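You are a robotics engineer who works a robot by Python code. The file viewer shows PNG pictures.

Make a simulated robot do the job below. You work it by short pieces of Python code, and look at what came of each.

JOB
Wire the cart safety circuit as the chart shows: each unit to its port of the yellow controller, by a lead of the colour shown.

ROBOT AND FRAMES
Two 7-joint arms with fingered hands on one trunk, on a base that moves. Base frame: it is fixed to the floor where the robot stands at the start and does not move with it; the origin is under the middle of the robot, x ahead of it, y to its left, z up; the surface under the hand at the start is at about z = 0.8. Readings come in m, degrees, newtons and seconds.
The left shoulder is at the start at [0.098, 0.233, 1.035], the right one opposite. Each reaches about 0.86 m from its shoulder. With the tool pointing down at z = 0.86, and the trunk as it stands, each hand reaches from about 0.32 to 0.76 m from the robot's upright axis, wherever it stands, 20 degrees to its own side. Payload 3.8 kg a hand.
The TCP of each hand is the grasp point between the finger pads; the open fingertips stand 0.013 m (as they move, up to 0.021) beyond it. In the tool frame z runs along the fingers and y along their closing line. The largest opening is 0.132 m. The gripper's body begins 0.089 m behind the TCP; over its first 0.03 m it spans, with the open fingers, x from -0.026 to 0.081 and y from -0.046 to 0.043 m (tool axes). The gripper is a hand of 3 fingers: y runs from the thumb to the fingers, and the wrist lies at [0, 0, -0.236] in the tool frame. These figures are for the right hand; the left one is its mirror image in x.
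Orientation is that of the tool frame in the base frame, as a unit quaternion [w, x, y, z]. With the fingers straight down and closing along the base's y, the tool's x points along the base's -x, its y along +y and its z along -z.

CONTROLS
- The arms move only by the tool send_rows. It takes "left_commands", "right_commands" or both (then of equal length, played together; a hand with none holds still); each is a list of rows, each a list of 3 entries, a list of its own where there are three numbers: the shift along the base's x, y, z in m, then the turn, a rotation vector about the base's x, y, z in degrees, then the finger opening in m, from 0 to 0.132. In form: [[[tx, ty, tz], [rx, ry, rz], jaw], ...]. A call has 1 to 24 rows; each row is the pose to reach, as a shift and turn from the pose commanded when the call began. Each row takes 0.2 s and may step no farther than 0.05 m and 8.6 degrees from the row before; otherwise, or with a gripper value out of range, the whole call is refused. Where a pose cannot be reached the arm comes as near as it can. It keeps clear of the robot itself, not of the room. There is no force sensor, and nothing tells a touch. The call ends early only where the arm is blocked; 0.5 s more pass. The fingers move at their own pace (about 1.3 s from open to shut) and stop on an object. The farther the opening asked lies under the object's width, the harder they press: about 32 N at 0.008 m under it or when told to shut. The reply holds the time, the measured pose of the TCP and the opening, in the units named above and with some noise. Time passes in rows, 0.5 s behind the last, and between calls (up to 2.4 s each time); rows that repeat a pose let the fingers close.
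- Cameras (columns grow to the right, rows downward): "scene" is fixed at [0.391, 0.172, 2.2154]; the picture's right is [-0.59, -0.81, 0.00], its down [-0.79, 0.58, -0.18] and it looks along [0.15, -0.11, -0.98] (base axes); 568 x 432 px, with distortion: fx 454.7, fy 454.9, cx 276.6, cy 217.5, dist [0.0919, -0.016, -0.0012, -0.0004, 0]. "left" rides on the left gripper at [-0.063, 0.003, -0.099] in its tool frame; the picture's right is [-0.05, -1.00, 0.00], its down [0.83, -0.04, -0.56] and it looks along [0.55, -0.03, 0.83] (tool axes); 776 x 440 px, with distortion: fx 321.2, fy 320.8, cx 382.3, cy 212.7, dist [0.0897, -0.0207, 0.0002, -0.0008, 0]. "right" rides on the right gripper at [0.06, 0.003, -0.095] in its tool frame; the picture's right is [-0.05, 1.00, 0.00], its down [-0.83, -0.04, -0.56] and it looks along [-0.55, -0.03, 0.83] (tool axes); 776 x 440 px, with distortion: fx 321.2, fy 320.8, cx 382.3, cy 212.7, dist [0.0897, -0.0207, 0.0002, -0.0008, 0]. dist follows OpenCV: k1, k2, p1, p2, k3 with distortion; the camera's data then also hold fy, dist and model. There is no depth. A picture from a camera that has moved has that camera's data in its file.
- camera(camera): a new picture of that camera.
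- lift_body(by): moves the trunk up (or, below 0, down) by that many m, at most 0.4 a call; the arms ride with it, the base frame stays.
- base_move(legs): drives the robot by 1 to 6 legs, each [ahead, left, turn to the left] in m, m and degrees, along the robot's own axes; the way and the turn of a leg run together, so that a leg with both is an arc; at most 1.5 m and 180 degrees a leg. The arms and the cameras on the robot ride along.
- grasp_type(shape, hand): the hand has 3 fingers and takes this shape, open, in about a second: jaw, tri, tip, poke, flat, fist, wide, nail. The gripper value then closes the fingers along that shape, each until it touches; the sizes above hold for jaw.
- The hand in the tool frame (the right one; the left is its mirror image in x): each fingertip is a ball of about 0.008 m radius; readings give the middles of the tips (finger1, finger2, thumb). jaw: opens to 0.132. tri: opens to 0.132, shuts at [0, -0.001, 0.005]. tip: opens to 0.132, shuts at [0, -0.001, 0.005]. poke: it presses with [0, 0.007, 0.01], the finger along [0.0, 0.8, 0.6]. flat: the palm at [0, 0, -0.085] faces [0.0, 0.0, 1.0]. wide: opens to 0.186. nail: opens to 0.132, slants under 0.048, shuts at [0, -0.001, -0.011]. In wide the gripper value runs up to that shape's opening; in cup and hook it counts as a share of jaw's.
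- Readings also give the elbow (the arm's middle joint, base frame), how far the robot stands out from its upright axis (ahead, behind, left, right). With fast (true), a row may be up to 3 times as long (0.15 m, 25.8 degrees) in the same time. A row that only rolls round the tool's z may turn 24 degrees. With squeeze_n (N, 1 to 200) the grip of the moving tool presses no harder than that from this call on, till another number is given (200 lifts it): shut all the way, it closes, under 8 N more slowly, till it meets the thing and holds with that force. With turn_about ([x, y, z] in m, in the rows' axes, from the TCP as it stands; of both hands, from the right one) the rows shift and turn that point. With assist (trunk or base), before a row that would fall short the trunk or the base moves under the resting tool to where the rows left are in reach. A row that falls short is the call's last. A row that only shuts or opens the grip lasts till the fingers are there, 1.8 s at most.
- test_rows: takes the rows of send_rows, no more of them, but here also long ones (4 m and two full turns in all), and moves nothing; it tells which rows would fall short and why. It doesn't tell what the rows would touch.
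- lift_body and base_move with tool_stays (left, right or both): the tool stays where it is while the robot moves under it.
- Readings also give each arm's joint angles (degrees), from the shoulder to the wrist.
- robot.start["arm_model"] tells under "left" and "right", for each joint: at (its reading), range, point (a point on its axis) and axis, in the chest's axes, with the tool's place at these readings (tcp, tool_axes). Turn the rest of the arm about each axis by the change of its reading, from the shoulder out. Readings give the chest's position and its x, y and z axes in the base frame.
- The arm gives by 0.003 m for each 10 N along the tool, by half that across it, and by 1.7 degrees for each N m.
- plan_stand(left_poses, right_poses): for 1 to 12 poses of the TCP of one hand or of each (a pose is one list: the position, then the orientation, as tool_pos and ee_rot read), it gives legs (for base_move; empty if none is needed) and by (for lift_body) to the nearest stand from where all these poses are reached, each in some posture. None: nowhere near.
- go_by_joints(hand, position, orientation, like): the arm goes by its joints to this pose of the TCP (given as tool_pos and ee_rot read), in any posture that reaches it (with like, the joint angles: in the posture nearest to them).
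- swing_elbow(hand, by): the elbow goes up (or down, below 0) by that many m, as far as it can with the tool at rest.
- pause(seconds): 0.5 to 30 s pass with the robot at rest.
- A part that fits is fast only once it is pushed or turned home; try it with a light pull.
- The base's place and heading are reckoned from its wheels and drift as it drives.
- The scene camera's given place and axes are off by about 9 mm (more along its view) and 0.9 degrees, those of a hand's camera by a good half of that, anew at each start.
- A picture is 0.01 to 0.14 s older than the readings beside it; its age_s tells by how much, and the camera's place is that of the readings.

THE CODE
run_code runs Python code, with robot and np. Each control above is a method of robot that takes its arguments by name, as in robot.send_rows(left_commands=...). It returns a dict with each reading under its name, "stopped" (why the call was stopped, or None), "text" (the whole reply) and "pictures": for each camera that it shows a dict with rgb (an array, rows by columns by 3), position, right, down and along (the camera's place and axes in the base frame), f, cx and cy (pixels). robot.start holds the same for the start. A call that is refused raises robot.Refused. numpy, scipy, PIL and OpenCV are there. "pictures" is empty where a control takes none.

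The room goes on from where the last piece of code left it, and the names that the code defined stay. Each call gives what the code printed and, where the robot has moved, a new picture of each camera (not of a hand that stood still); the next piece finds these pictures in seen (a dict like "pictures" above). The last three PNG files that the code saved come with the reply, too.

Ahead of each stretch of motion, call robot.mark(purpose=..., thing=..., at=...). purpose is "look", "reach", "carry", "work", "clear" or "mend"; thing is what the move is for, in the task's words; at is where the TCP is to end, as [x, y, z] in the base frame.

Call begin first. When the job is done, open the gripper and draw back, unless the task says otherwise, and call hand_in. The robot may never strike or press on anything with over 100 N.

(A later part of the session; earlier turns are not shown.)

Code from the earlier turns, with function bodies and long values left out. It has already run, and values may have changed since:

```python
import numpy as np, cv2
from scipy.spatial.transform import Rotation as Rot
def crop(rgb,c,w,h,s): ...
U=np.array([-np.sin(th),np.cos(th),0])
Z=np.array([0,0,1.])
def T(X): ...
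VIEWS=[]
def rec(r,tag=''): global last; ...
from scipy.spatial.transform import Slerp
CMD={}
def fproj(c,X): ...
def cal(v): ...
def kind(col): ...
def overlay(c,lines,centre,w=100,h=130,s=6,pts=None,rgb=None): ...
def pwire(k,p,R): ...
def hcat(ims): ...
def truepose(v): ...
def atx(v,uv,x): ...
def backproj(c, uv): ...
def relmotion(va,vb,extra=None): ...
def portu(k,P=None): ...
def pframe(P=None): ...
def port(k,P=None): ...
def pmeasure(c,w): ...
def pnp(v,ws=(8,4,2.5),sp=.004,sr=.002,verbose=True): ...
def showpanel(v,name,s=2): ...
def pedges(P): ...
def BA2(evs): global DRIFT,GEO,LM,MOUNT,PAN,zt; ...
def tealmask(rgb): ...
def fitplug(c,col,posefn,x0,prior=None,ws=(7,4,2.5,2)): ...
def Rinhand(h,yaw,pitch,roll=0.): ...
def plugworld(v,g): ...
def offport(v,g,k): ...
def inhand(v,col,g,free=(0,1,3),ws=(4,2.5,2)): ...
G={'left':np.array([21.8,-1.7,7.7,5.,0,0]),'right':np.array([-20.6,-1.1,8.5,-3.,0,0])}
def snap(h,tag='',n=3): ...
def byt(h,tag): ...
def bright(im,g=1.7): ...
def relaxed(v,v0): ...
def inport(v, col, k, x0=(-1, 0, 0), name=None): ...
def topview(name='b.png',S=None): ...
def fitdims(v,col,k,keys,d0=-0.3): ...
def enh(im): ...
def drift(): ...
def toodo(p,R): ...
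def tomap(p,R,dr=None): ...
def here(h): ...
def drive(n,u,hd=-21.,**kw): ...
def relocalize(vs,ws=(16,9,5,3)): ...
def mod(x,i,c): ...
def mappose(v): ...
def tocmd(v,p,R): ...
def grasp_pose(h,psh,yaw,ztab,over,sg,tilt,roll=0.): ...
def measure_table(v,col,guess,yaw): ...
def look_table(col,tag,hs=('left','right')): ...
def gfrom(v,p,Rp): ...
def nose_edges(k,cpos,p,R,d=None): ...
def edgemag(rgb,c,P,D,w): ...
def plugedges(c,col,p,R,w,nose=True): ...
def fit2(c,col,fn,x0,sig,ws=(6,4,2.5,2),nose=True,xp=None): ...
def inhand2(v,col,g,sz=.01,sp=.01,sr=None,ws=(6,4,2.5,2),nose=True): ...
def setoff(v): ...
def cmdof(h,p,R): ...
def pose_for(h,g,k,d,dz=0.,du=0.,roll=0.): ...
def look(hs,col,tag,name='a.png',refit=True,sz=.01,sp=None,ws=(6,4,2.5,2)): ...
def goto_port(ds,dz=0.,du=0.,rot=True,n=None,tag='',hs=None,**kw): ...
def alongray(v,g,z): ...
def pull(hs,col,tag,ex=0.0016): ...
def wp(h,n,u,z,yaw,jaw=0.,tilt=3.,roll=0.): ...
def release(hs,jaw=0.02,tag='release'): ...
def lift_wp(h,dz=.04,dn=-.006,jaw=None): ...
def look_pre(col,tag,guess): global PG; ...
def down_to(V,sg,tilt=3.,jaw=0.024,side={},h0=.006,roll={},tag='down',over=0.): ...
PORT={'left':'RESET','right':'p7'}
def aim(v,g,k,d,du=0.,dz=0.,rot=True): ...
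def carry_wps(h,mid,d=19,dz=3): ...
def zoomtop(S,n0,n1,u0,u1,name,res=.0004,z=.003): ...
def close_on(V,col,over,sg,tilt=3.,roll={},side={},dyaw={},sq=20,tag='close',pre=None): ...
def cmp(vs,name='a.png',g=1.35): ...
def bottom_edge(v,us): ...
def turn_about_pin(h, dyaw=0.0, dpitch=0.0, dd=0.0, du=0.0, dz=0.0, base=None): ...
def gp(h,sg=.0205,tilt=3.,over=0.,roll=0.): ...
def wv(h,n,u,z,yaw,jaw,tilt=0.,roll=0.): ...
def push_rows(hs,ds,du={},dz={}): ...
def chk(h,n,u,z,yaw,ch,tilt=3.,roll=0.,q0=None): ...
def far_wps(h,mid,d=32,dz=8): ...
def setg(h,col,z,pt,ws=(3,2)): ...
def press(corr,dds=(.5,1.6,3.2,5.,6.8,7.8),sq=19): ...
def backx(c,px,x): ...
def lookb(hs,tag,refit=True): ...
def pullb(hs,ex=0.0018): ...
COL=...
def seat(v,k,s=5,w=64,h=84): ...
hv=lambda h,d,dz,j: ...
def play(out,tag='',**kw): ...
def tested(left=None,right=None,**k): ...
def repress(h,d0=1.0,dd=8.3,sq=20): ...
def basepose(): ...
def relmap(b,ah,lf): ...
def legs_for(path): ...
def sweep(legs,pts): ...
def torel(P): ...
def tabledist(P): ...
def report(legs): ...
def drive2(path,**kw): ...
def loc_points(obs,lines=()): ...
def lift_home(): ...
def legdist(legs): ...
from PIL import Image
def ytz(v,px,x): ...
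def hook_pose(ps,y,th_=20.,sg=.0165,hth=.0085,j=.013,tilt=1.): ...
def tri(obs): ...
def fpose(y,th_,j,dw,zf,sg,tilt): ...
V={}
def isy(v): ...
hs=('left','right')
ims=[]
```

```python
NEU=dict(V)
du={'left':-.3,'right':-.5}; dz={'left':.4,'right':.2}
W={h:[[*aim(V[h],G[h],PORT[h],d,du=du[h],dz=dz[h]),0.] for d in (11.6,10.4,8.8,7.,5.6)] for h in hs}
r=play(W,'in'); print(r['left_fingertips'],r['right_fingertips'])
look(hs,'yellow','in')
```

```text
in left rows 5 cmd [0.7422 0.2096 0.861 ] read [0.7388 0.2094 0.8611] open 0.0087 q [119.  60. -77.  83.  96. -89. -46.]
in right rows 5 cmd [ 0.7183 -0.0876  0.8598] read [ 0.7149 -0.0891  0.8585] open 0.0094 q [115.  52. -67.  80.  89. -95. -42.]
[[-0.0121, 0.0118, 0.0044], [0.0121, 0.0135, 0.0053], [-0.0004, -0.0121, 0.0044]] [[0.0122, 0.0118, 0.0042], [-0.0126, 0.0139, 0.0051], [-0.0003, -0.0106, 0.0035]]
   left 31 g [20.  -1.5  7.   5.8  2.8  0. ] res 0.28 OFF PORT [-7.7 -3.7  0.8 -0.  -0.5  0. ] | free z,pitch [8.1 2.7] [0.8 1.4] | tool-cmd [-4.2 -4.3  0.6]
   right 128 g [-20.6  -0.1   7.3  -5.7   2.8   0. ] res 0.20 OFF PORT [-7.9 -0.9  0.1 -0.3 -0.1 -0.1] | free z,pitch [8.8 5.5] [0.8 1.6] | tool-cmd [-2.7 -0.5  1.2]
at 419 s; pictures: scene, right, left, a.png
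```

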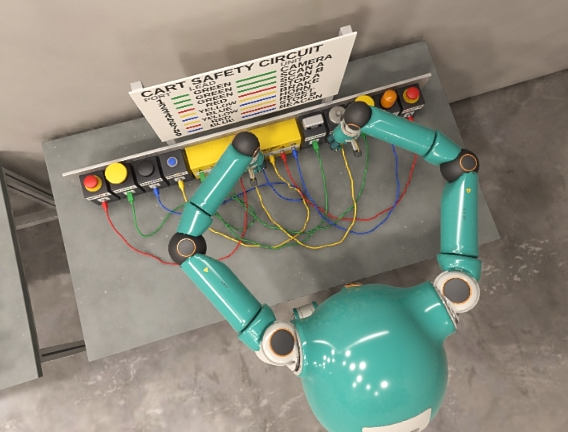

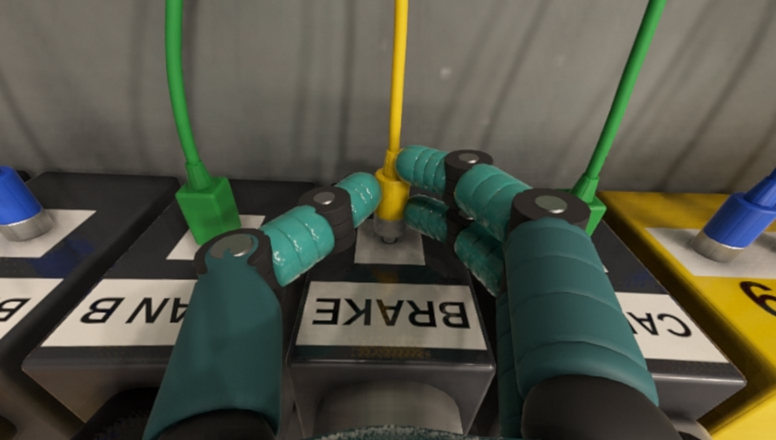

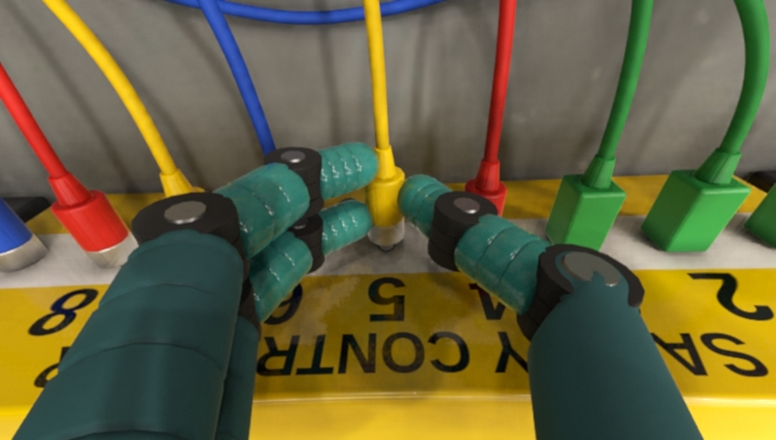

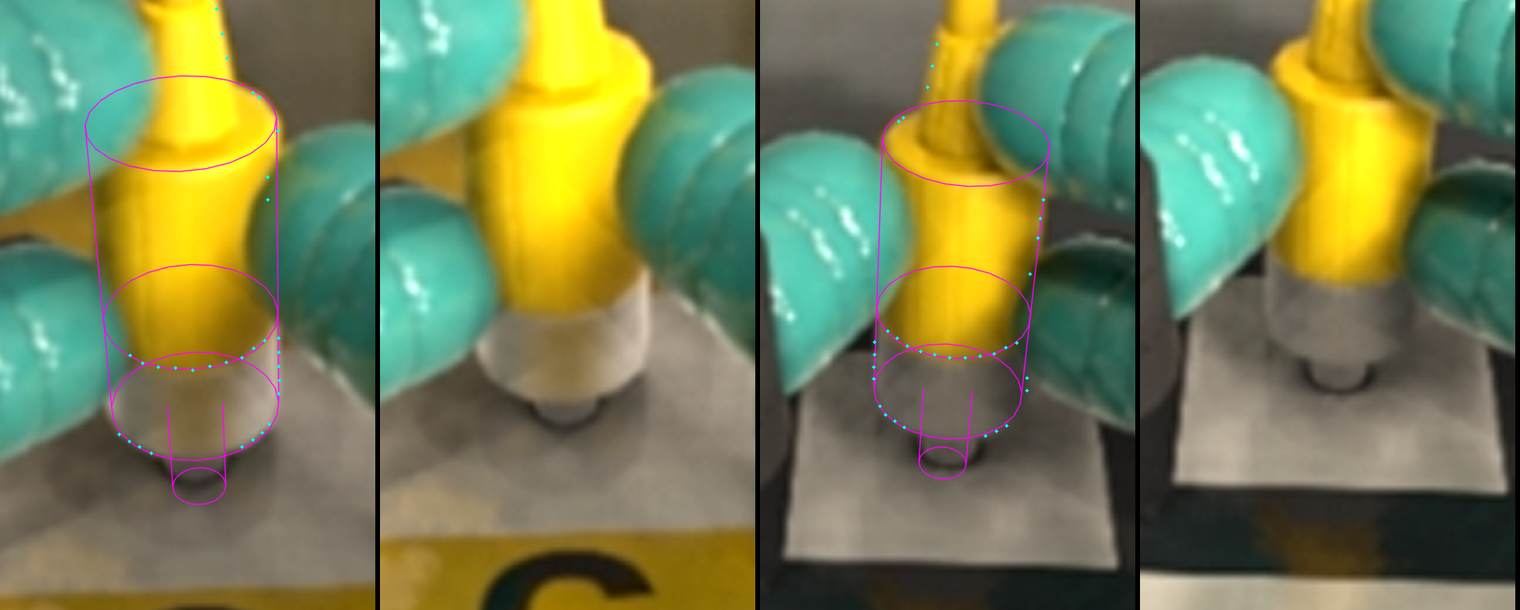

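```python
def fixu(h='left',u0=-.35):
    v=V[h]; du_=offport(v,v['g'],PORT[h])[1]-u0; v['dp']=v['dp'].copy(); v['dp'][:3]-=pframe()[1][:,1]*du_*1e-3
    print('  fixed',offport(v,v['g'],PORT[h]).round(1),(T(truepose(v)[0]-v['cmd'][0])*1e3).round(1))
fixu()
W={h:[turn_about_pin(h,dy*k,dp*k,dd,0,dz_*k) for dd,k in ((1.2,.5),(2.5,1),(3.6,1))] for h,(dy,dp,dz_) in {'left':(.3,0,0.),'right':(.5,-.5,.1)}.items()}
r=play(W,'in'); print(r['left_fingertips'],r['right_fingertips'])
look(hs,'yellow','in'); fixu()
```

```text
fixed [-7.9 -0.4  0.8 -0.  -0.5  0. ] [-4.1 -1.   0.6]
in left rows 3 cmd [0.7458 0.2094 0.861 ] read [0.7423 0.2095 0.8604] open 0.0087 q [119.  60. -77.  82.  96. -89. -46.]
in right rows 3 cmd [ 0.7219 -0.0879  0.8601] read [ 0.7177 -0.0886  0.861 ] open 0.0075 q [115.  51. -67.  79.  90. -96. -43.]
[[-0.0121, 0.0118, 0.0044], [0.0121, 0.0135, 0.0053], [-0.0004, -0.0121, 0.0044]] [[0.0111, 0.0127, 0.0049], [-0.0126, 0.0139, 0.0051], [-0.0003, -0.0106, 0.0035]]
   left 32 g [19.7 -1.2  7.   5.3  2.8  0. ] res 0.28 OFF PORT [-6.1 -2.9  1.  -0.7 -0.5  0. ] | free z,pitch [8.  2.2] [0.8 1.5] | tool-cmd [-5.7 -3.2  0.8]
   right 126 g [-17.9  -0.1   7.3  -6.5   2.8   0. ] res 0.22 OFF PORT [-7.8 -0.8  1.4 -0.5 -0.6 -0.2] | free z,pitch [10.4  6. ] [0.9 1.6] | tool-cmd [-3.4 -0.2  2.5]
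  fixed [-6.2 -0.4  1.  -0.7 -0.5  0. ] [-5.6 -0.6  0.8]
at 420 s; pictures: scene, a.png
```

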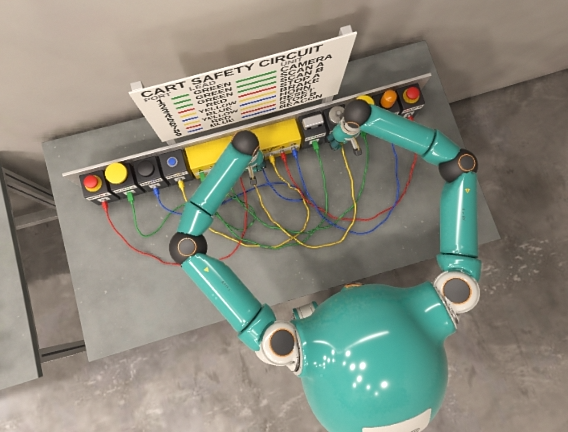

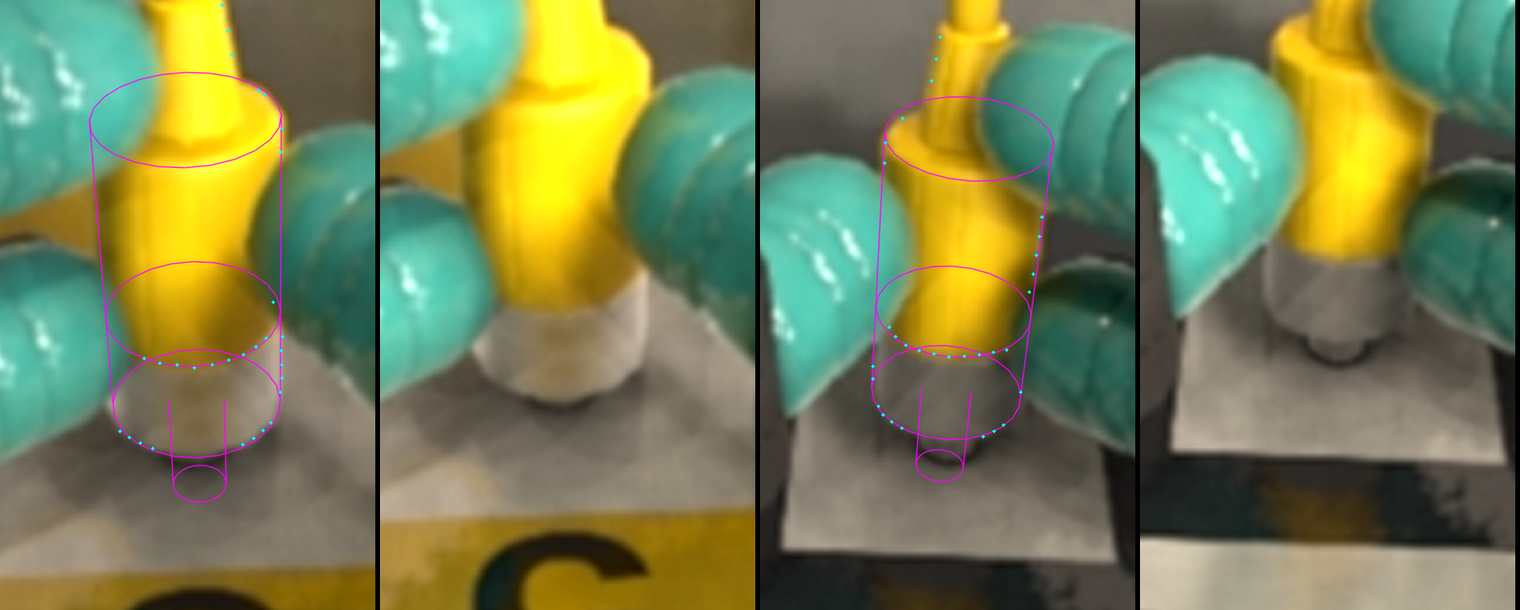

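```python
setg('right','yellow',7.8,5.)
robot.mark(purpose='work',thing='press the yellow plugs home in port 5 and BRAKE',at=[float(x) for x in CMD['left'][0]+pframe()[1][:,0]*.006])
ks=[.6]+[1.]*6
W={'left':[turn_about_pin('left',.4*k,-.7*k,dd,0,-.2*k) for dd,k in zip((.2,.8,2.,3.6,5.4,7.1,8.3),ks)],
   'right':[turn_about_pin('right',.6*k,0.3*k,dd,.2*k,-.9*k) for dd,k in zip((0.,.8,2.4,4.4,6.6,8.6,9.8),ks)]}
r=play(W,'press',squeeze_n=19); print(r['left_fingertips'],r['right_fingertips'])
look(hs,'yellow','press',ws=(4,3,2)); fixu()
```

```text
right [-18.7  -0.1   7.8  -6.5   5.    0. ] [-6.9 -0.8  0.9 -0.4  1.6 -0.2]
press left rows 7 cmd [0.7541 0.209  0.8611] read [0.748  0.2095 0.8612] open 0.0087 q [119.  58. -77.  79.  97. -90. -47.]
press right rows 7 cmd [ 0.7317 -0.0882  0.8591] read [ 0.7272 -0.0873  0.8628] open 0.0087 q [115.  50. -67.  76.  89. -95. -46.]
[[-0.0119, 0.0113, 0.0048], [0.0118, 0.0123, 0.0055], [-0.0001, -0.0109, 0.0031]] [[0.0111, 0.0127, 0.0049], [-0.0117, 0.0114, 0.0044], [-0.0002, -0.0089, 0.0034]]
   left 28 g [19.5 -1.2  7.   6.2  2.8  0. ] res 0.22 OFF PORT [-0.3 -4.   0.6  0.7 -1.3  0.2] | free z,pitch [8.  2.3] [0.9 1.8] | tool-cmd [-8.1 -4.6  0.6]
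   right 113 g [-15.4  -2.7   7.8 -11.5   5.    0. ] res 0.28 OFF PORT [-0.5 -1.4  2.5 -4.7  1.9 -0. ] | free z,pitch [7.4 4.5] [2.1 4.6] | tool-cmd [-3.7  1.4  5.2]
  fixed [-0.5 -0.4  0.6  0.7 -1.3  0.2] [-8.1 -0.9  0.6]
at 422 s; pictures: scene, right, left, a.png
```

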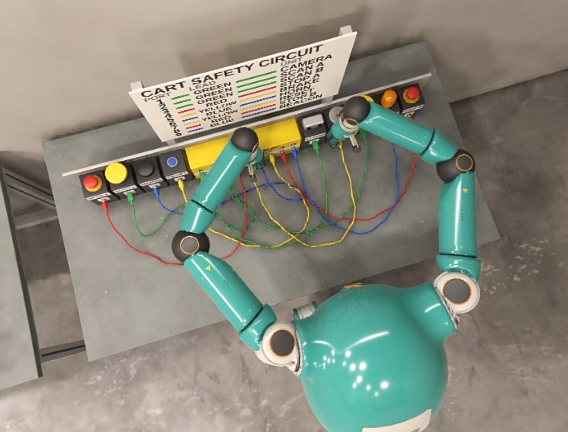

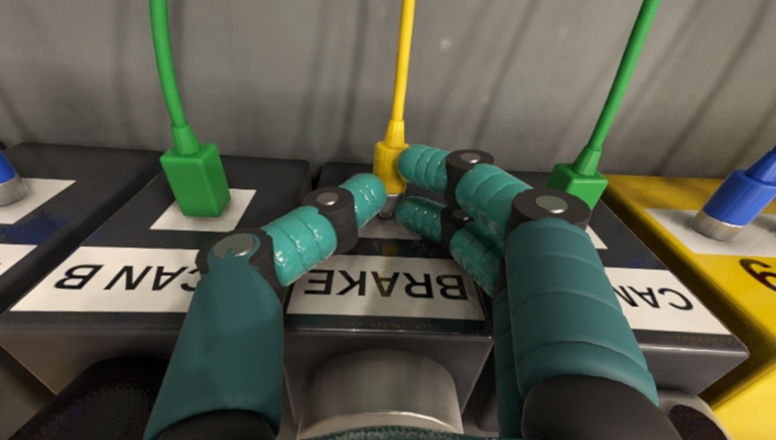

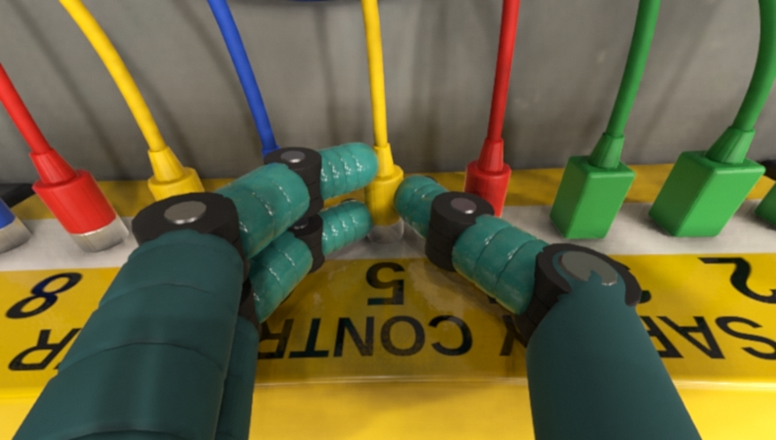

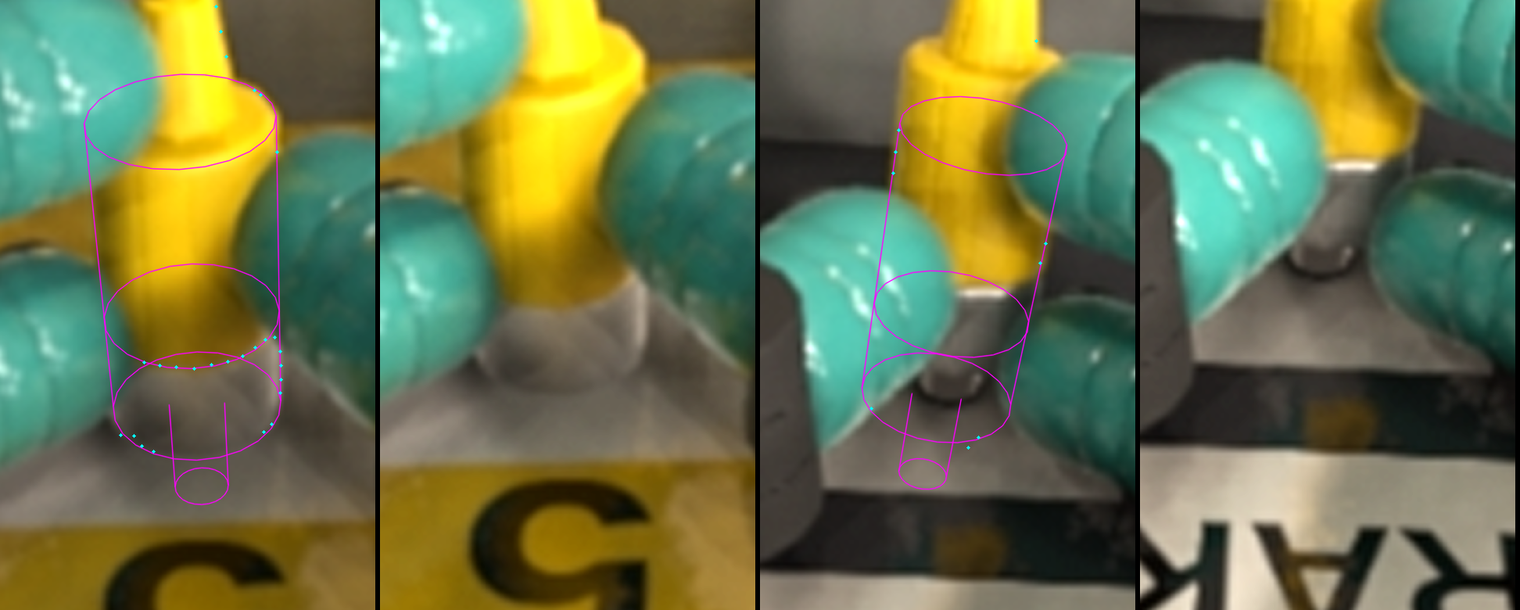

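```python
v=V['right']; c=cal(v); o,Rp=pframe()
def seat2(v,k,x0=(-7,0,0,0,0),sd=(4,4,6,.4,.4),ws=(6,4,2.5,2)):
    col=COL[k]; c=cal(v)
    def fn(y):
        R=Rp@Rot.from_euler('ZY',[y[1],-y[2]],degrees=True).as_matrix(); return port(k)+Rp@np.array([0,y[3],y[4]])*1e-3+R[:,0]*y[0]*1e-3,R
    x,info=fit2(c,col,fn,list(x0),list(sd),ws,False); p,R=fn(x)
    im=overlay(c,pwire(kind(col),p,R),fproj(c,p-R[:,0]*.014)[0],pts=info['E'],w=80,h=120,s=8,rgb=bright(c['rgb'],1.3)).copy()
    print(k,x.round(1),info['sd'].round(2),len(info['E']),'res %.2f'%info['rms']); return x,p,R,im
x,p_,R_,im=seat2(v,'BRAKE')
Image.fromarray(hcat([im,bright(crop(v['rgb'],(390,175),80,120,8),1.5)])).save('a.png')
pt,Rt=mappose(v); print('tool',T(pt)*1e3,'port',T(port('BRAKE'))*1e3)
for t in last['right_fingertips']: print('tip in plug frame',(R_.T@(pt+Rt@np.array(t)-p_)*1e3).round(1))
print('g',gfrom(v,p_,R_).round(1))
Image.fromarray(crop(seen['scene']['rgb'],(345,165),80,110,8)).save('b.png')
```

```text
BRAKE [-5.  -2.4  8.1  0.  -0. ] [0.3  0.56 1.5  0.27 0.39] 24 res 0.20
tool [707.0102 -59.831  864.2759] port [723.5295 -59.5768 854.7113]
tip in plug frame [-23.3   9.5   8.4]
tip in plug frame [-0.6 11.9  6.8]
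tip in plug frame [ -8.6 -10.    8.2]
g [-11.   -0.6  10.9  -9.2  11.2  -0.1]
at 422 s; pictures: a.png, b.png
```

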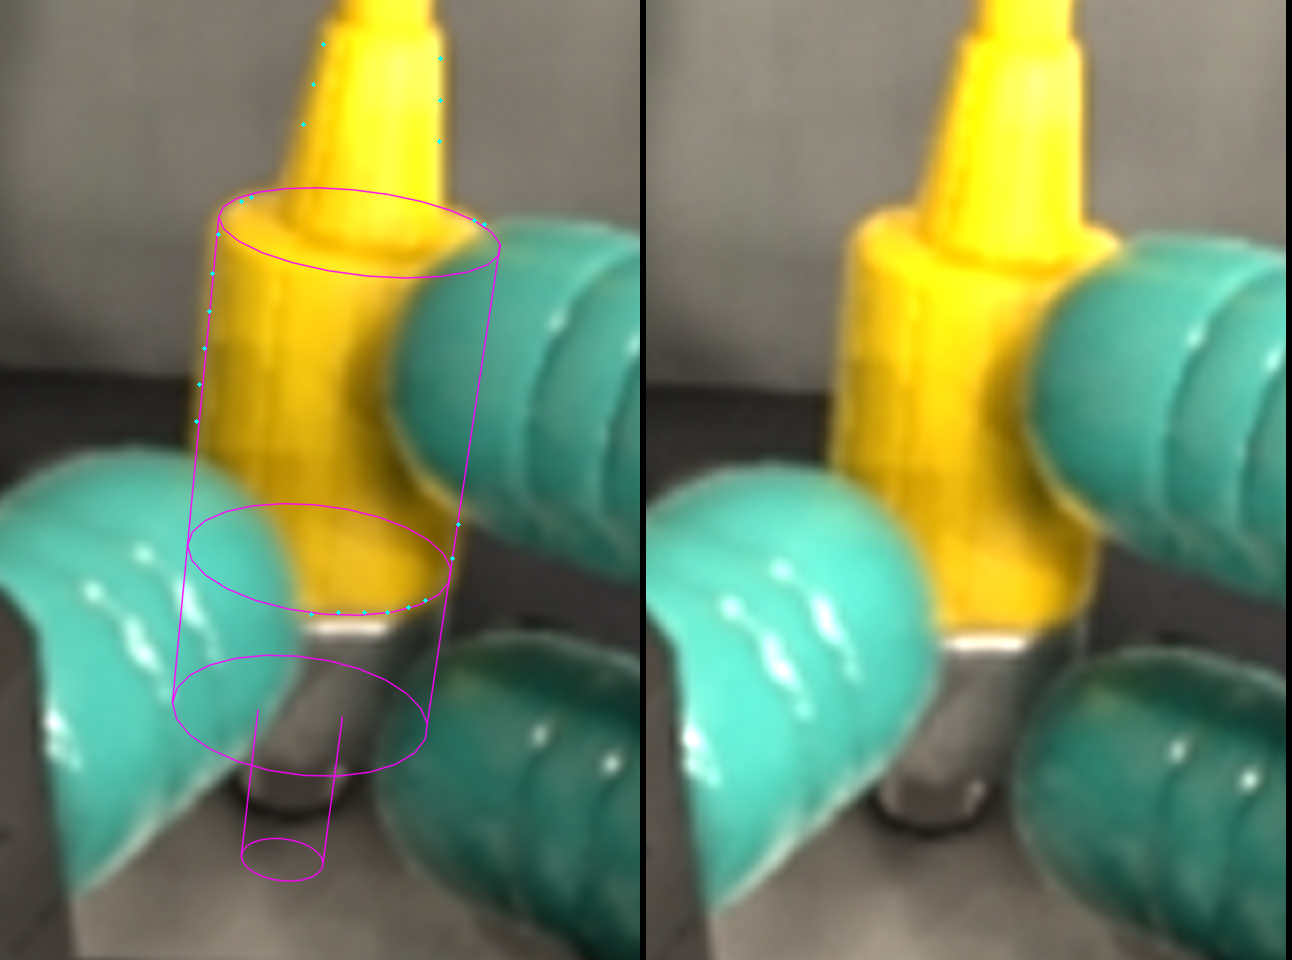

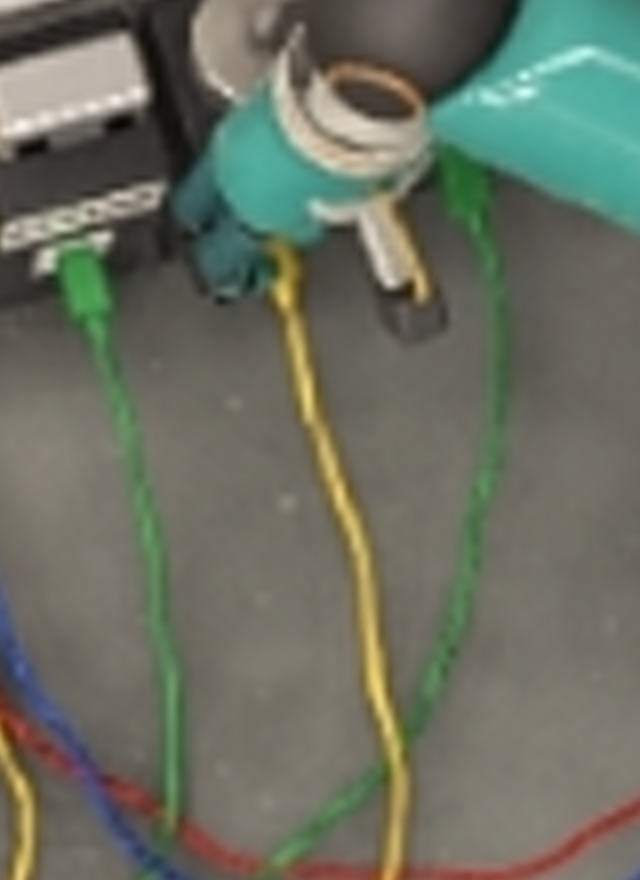

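```python
f_=pframe()[1][:,0]
robot.mark(purpose='mend',thing='yellow plug bound in the BRAKE socket: let go to grip it anew',at=[float(x) for x in CMD['right'][0]-f_*.002+Z*.002])
pl=relaxed(V['left'],NEU['left'])['cmd'][0]-f_*.0016; p0=CMD['left'][0]
pr,Rr,_=CMD['right']
W={'left':[[p0,CMD['left'][1],0.],[(p0+pl)/2,CMD['left'][1],0.],[pl,CMD['left'][1],0.]],
   'right':[[pr+Z*.0015-f_*.0005,Rr,.021],[pr+Z*.002-f_*.0015,Rr,.021],[pr+Z*.002-f_*.003,Rr,.021]]}
r=play(W,'free'); print(r['left_fingertips'],r['right_fingertips'])
look(('left',),'yellow','pull',refit=False,sp=.01,name='b.png'); fixu()
v=snap('right','free'); v['dp']=np.zeros(6); pnp(v,ws=(8,4,2.5)); V['right']=v
x,p_,R_,im=seat2(v,'BRAKE',x0=(-5,-1,4,0,0))
Image.fromarray(hcat([im,bright(crop(v['rgb'],(390,175),80,120,8),1.5)])).save('a.png')
pt,Rt=mappose(v); print('tool',T(pt)*1e3,'tool-cmd',T(truepose(v)[0]-v['cmd'][0])*1e3)
for t in last['right_fingertips']: print('tip in plug frame',(R_.T@(pt+Rt@np.array(t)-p_)*1e3).round(1))
```

```text
free left rows 3 cmd [0.7467 0.2092 0.8617] read [0.746  0.2093 0.8608] open 0.0086 q [119.  59. -77.  80.  96. -90. -46.]
free right rows 3 cmd [ 0.7287 -0.0881  0.8611] read [ 0.7274 -0.0895  0.8604] open 0.0225 q [115.  50. -67.  77.  89. -95. -45.]
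[[-0.0119, 0.0113, 0.0048], [0.0118, 0.0123, 0.0055], [-0.0001, -0.0109, 0.0031]] [[0.0122, 0.0199, 0.0055], [-0.0122, 0.0205, 0.0051], [-0.0001, -0.0178, 0.004]]
   left 30 g [19.9 -1.2  7.   6.   2.8  0. ] res 0.24 OFF PORT [-1.  -2.8  1.5  0.7 -0.7  0. ] | free z,pitch [8.5 2.5] [0.9 1.9] | tool-cmd [-1.8 -3.5  0.6]
  fixed [-1.2 -0.4  1.5  0.7 -0.7  0. ] [-1.8 -1.   0.6]
pnp right free 125 med 0.09 dp [-0.01 -0.26  0.77] [0.11 0.07 0.08]
BRAKE [-4.8 -2.4  7.7  0.  -0. ] [0.27 0.53 1.31 0.23 0.39] 37 res 0.18
tool [707.4146 -62.5204 862.4539] tool-cmd [-0.4596 -1.3283  1.3442]
tip in plug frame [-25.4  13.9   5.9]
tip in plug frame [-1.5 18.3  4.4]
tip in plug frame [ -7.4 -21.5   5.3]
at 423 s; pictures: scene, right, b.png, a.png
```

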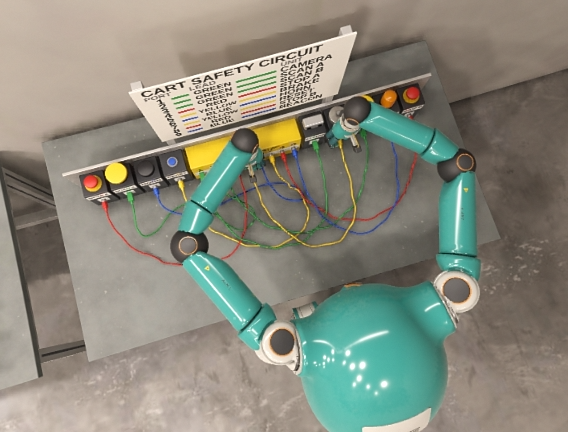

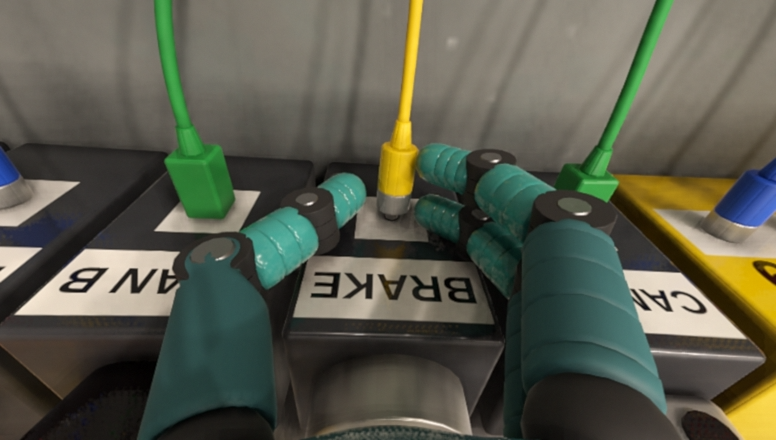

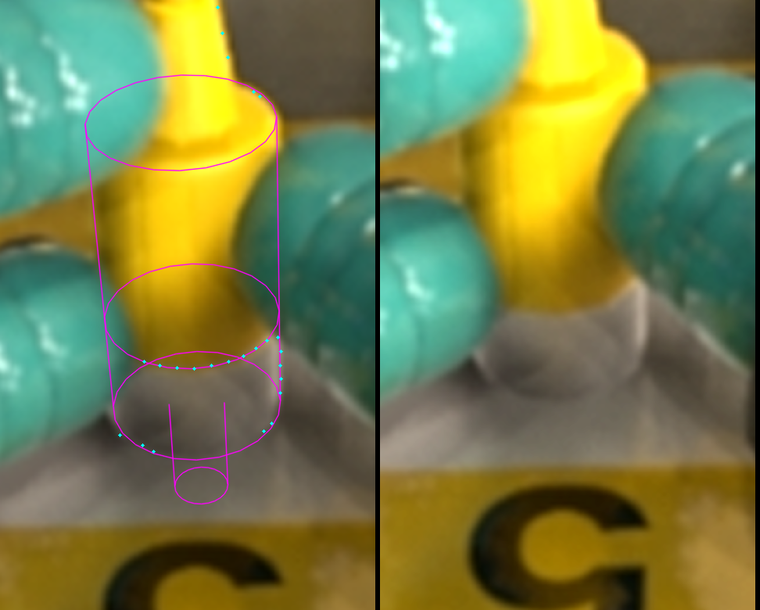

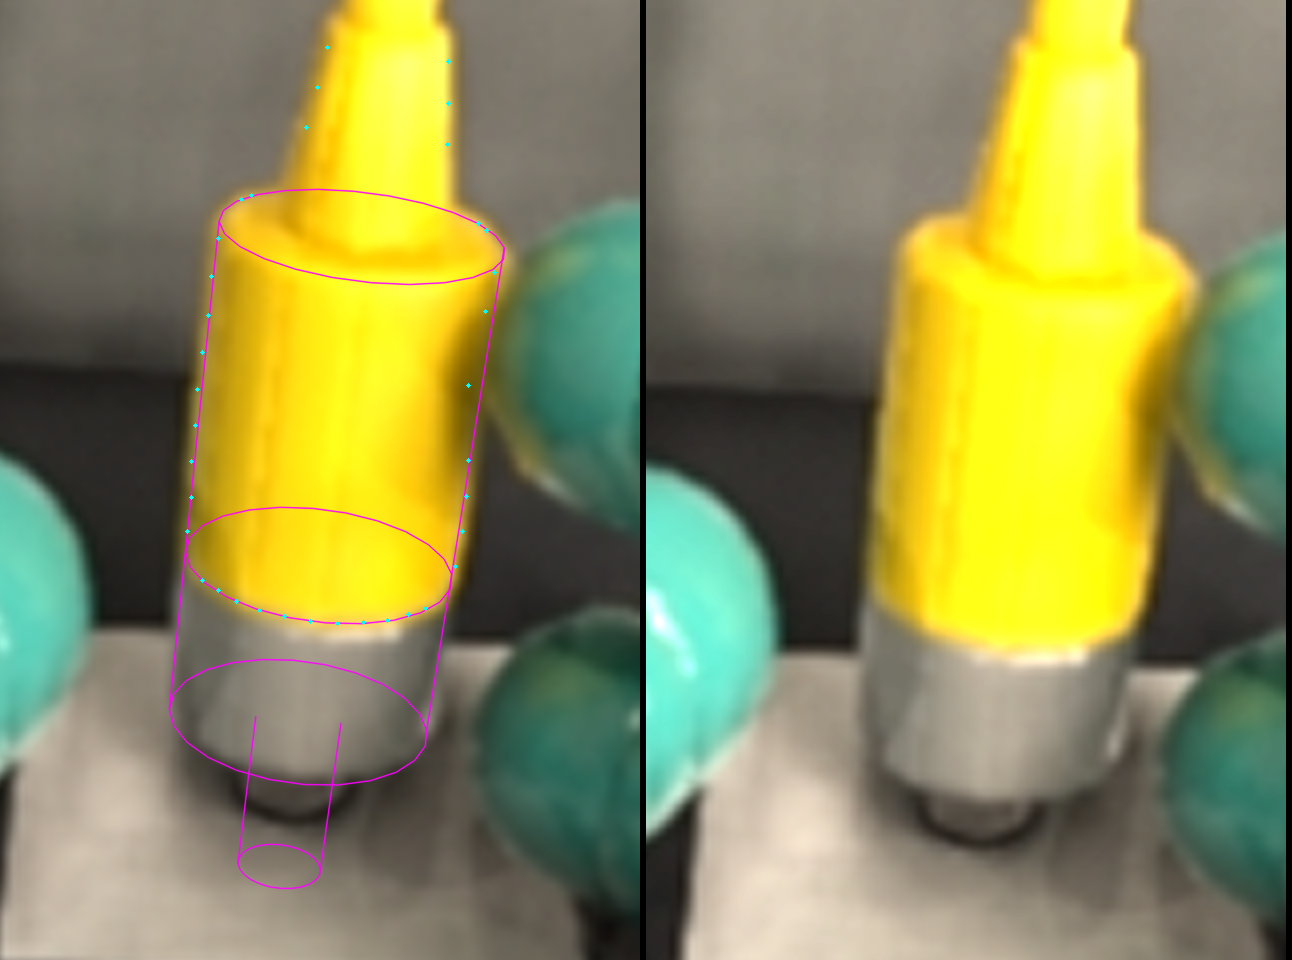

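```python
h='right'; v=V[h]
def plug_at(x):
    R=Rp@Rot.from_euler('ZY',[x[1],-x[2]],degrees=True).as_matrix(); return port('BRAKE')+R[:,0]*x[0]*1e-3,R
gt=np.array([-21.,-.8,5.3,-5.,3.,0.])
def grip_for(v,x,gt=gt):
    p_,R_=plug_at(x); Rt=R_@Rinhand('right',*gt[3:]).T; return tocmd(v,p_-Rt@(gt[:3]*1e-3),Rt)
pc,Rc=grip_for(v,[x[0],x[1],7.])
print(T(pc-CMD[h][0])*1e3,Rot.from_matrix(Rc@CMD[h][1].T).as_rotvec(degrees=True))
robot.mark(purpose='clear',thing='yellow plug in port 5',at=[float(a) for a in CMD['left'][0]+Z*.045])
release(('left',),{'left':0.0175})
robot.mark(purpose='mend',thing='grip the yellow plug in BRAKE anew',at=[float(a) for a in pc])
A=tested([lift_wp('left',.02,-.002),lift_wp('left',.045,-.010)],[(CMD[h][0]*.6+pc*.4-f_*.001+U*.001,Slerp([0,1],Rot.from_matrix([CMD[h][1],Rc]))(.4).as_matrix(),.021),(pc,Rc,.021)],n=4)
r=play(A,'regrip')
v=snap('right','regrip'); v['dp']=np.zeros(6); pnp(v,ws=(8,4,2.5)); V['right']=v
x,p_,R_,im=seat2(v,'BRAKE',x0=(-5,-2,6,0,0))
pt,Rt=mappose(v); print('tool',T(pt)*1e3,'tool-cmd',T(truepose(v)[0]-v['cmd'][0])*1e3,'g',gfrom(v,p_,R_).round(1))
for t in last['right_fingertips']: print('tip in plug frame',(R_.T@(pt+Rt@np.array(t)-p_)*1e3).round(1))
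Image.fromarray(im).save('a.png')
vl=snap('left','rel'); vl['dp']=np.zeros(6); pnp(vl,ws=(8,4,2.5))
Image.fromarray(hcat([seat(vl,k) for k in ('p5','p4','p3','p8')])).save('b.png')
```

```text
[-10.0529   4.0632  -6.7541] [-3.0447 -6.1844 -3.9711]
release left rows 2 cmd [0.7471 0.2092 0.8623] read [0.7462 0.2096 0.8609] open 0.0185 q [119.  59. -77.  80.  96. -90. -46.]
regrip left rows 4 cmd [0.7371 0.2092 0.9073] read [0.7356 0.208  0.9046] open 0.0188 q [123.  60. -76.  82.  99. -94. -45.]
regrip right rows 4 cmd [ 0.7187 -0.084   0.8544] read [ 0.7185 -0.0853  0.8543] open 0.0216 q [113.  53. -67.  88.  83. -91. -34.]
pnp right regrip 127 med 0.06 dp [ 0.65 -0.57 -0.12] [0.13 0.07 0.11]
BRAKE [-4.8 -1.7  6.7 -0.  -0.1] [0.55 0.48 2.07 0.22 0.39] 39 res 0.14
tool [696.743  -58.5022 855.723 ] tool-cmd [-0.8472 -0.8063  1.3675] g [-21.4  -1.3   5.4  -4.2   2.9   0.2]
tip in plug frame [-34.9  17.   -1.8]
tip in plug frame [-11.2  19.   -0.6]
tip in plug frame [-19.6 -18.8   0.2]
pnp left rel 49 med 0.17 dp [-1.55  0.56  0.27] [ 0.01 -0.03  0.1 ]
p5 left rel [ 0.2  0.3  0.5 -0.1 -0. ] 0.3 26 res 0.19
p4 left rel [-0.  -0.2 -0.2 -0.   0. ] 0.29 32 res 0.23
p3 left rel [-0.8 -0.5 -0.4 -0.   0. ] 0.2 47 res 0.23
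p8 left rel [ 0.2  0.3  0.1 -0.2  0. ] 0.25 39 res 0.10
at 425 s; pictures: scene, right, left, a.png, b.png
```

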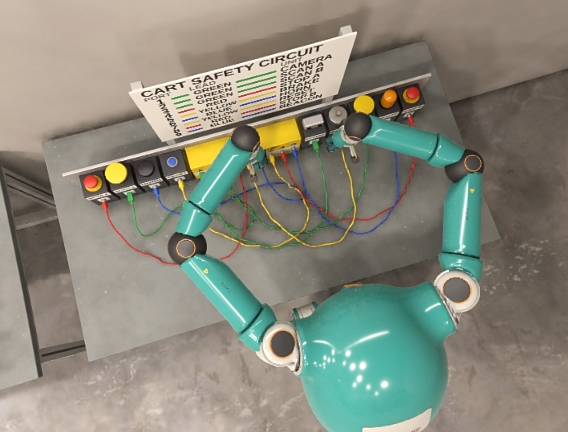

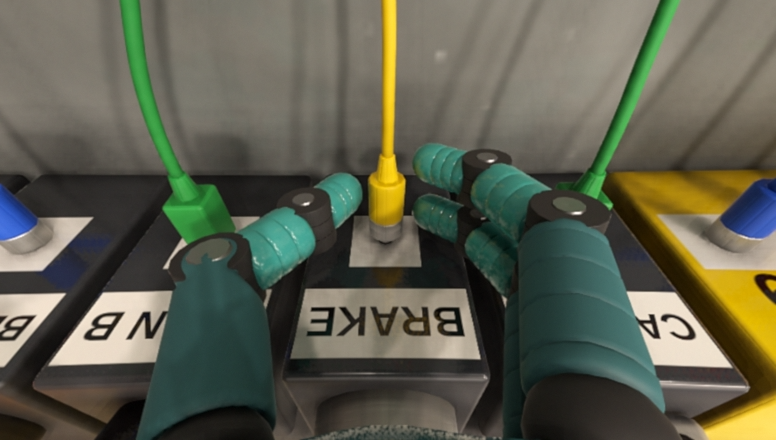

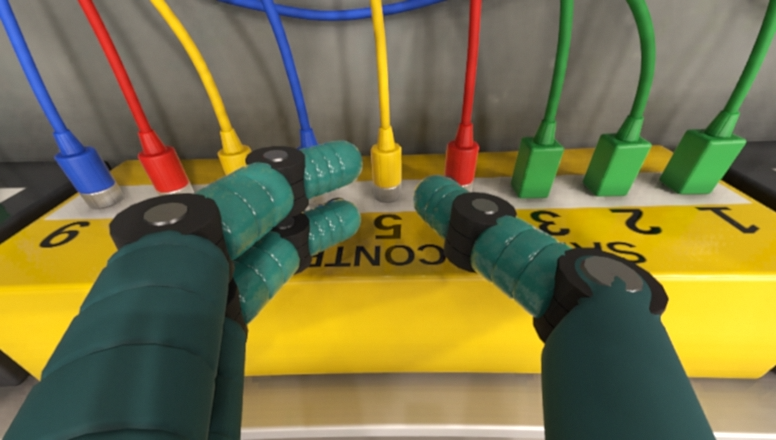

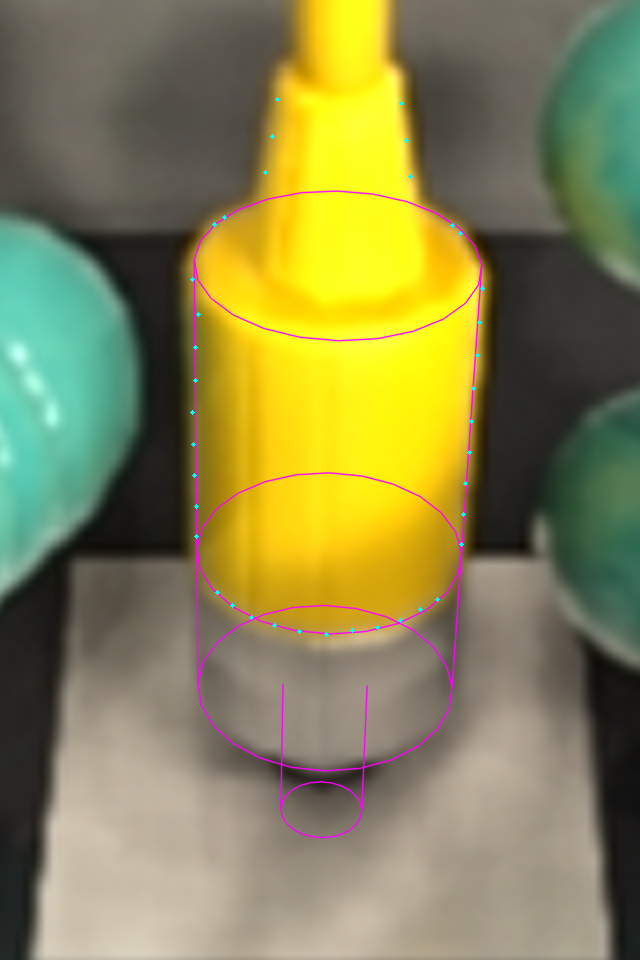

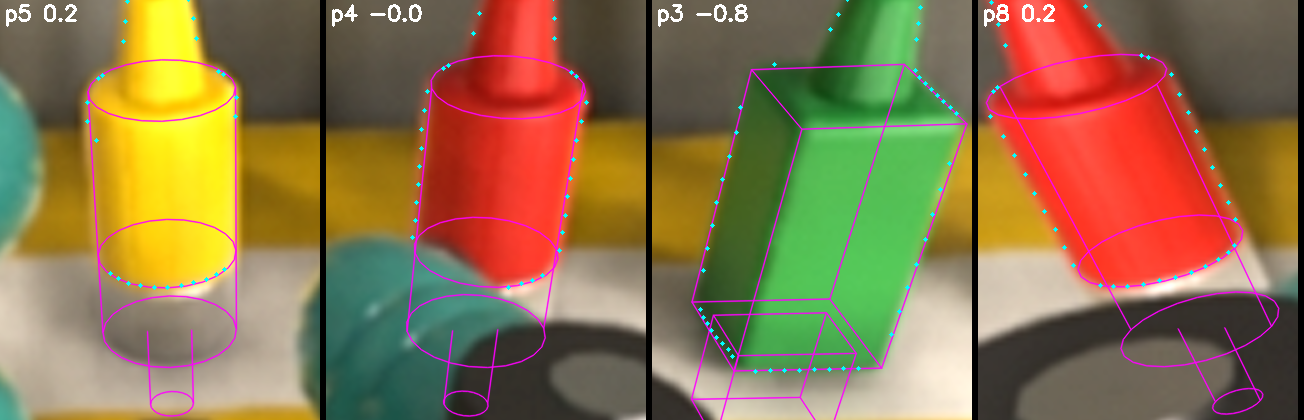

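```python
NEU['right']=V['right']; G['right']=gfrom(V['right'],p_,R_); G['right'][5]=0.
pr,Rr,_=CMD['right']
r=play({'right':[[pr,Rr,0.],[pr,Rr,0.]]},'close',squeeze_n=14); print(r['right_fingertips'])
look(('right',),'yellow','close',ws=(5,3,2))
```

```text
close right rows 2 cmd [ 0.7187 -0.084   0.8544] read [ 0.7183 -0.0851  0.8544] open 0.0098 q [113.  53. -67.  88.  83. -91. -34.]
[[0.0126, 0.0096, 0.0052], [-0.0115, 0.0124, 0.0046], [0.0004, -0.014, 0.0027]]
   right 130 g [-21.8  -2.1   5.4  -5.2   2.9  -0. ] res 0.31 OFF PORT [-4.5 -0.5 -0.6 -2.7  6.7 -0.2] | free z,pitch [ 5.8 -1. ] [0.8 1.9] | tool-cmd [-1.  -0.6  1.4]
at 426 s; pictures: scene, right, a.png
```

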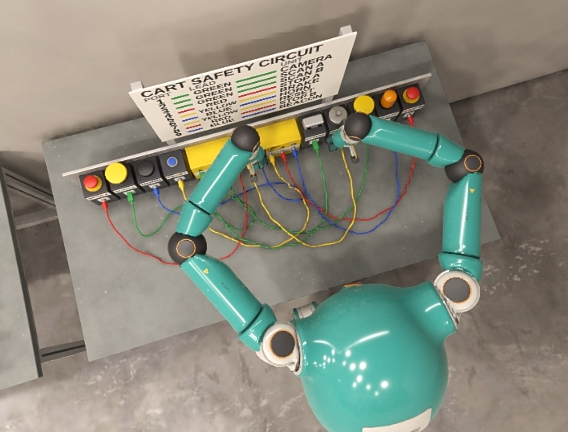

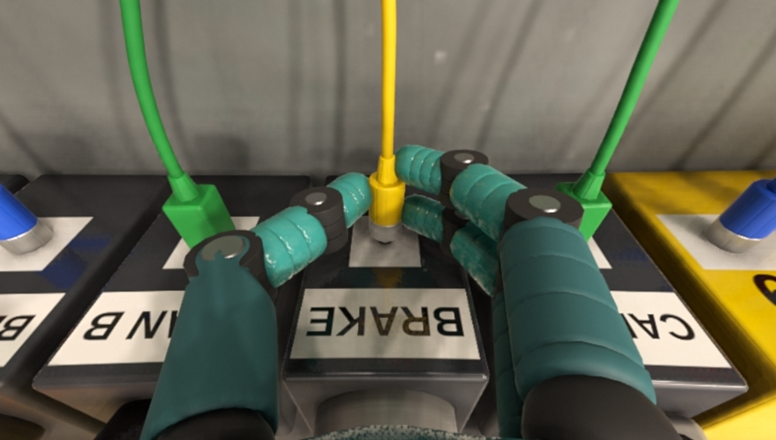

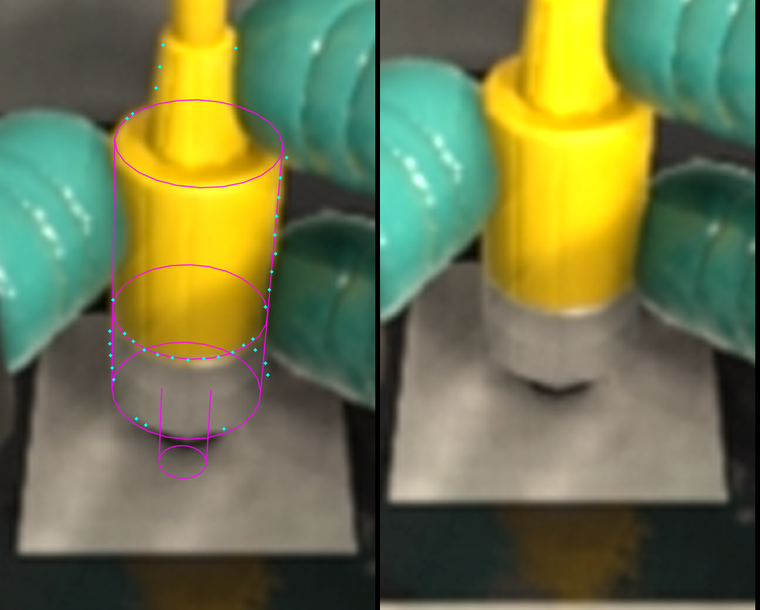

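```python
robot.mark(purpose='work',thing='square the yellow plug and press it home in BRAKE',at=[float(a) for a in turn_about_pin('right',2.3,-5.8,5.)[0]])
W={'right':[turn_about_pin('right',2.3*k,-5.8*k,dd,.2*k,0.) for dd,k in ((0,.35),(0,.75),(.5,1),(1.8,1),(3.,1))]}
r=play(W,'square',squeeze_n=19); print(r['right_fingertips'])
look(('right',),'yellow','square',ws=(5,3,2))
```

```text
square right rows 5 cmd [ 0.7218 -0.085   0.8571] read [ 0.7179 -0.087   0.856 ] open 0.0092 q [114.  51. -67.  80.  88. -95. -40.]
[[0.0126, 0.0096, 0.0052], [-0.0115, 0.0124, 0.0046], [0.0, -0.0133, 0.003]]
   right 127 g [-21.5  -2.2   5.4  -6.1   2.9  -0. ] res 0.29 OFF PORT [-4.3 -0.5 -0.1 -1.3  0.8 -0.6] | free z,pitch [5.4 0.4] [0.8 1.4] | tool-cmd [-3.4 -0.4  1.4]
at 428 s; pictures: scene, right, a.png
```

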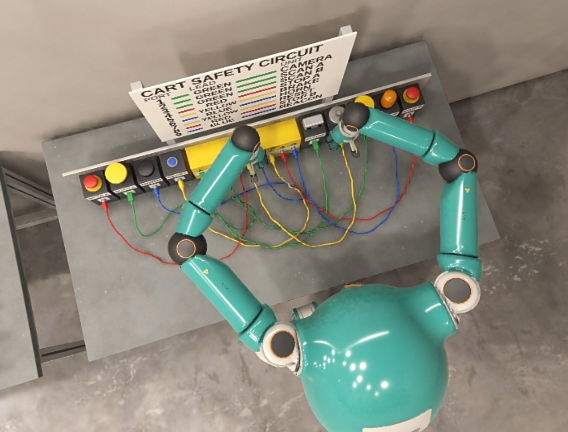

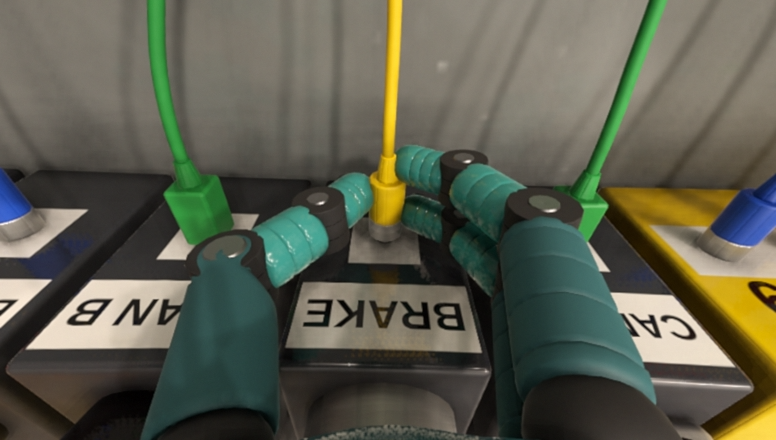

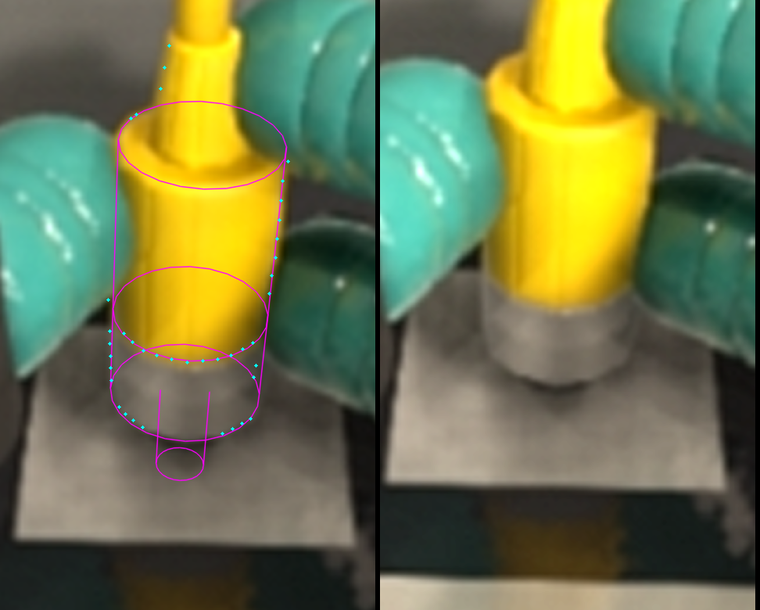

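```python
press({'right':(1.1,-.2,.2,0.)},dds=(1.2,2.8,4.6,6.3,7.6))
look(('right',),'yellow','press',ws=(4,3,2))
```

```text
press right rows 5 cmd [ 0.7294 -0.0854  0.8572] read [ 0.7252 -0.0859  0.856 ] open 0.0092 q [114.  50. -67.  78.  88. -95. -43.]
{'right': [[0.0126, 0.0096, 0.0052], [-0.0115, 0.0124, 0.0046], [0.0, -0.0133, 0.003]]}
   right 123 g [-21.3  -2.5   5.4  -6.7   2.9  -0. ] res 0.29 OFF PORT [ 1.3 -0.7 -0.6 -0.5  0.5 -0.9] | free z,pitch [4.6 1.7] [0.8 1.6] | tool-cmd [-5.3 -0.9  1. ]
at 429 s; pictures: scene, right, a.png
```

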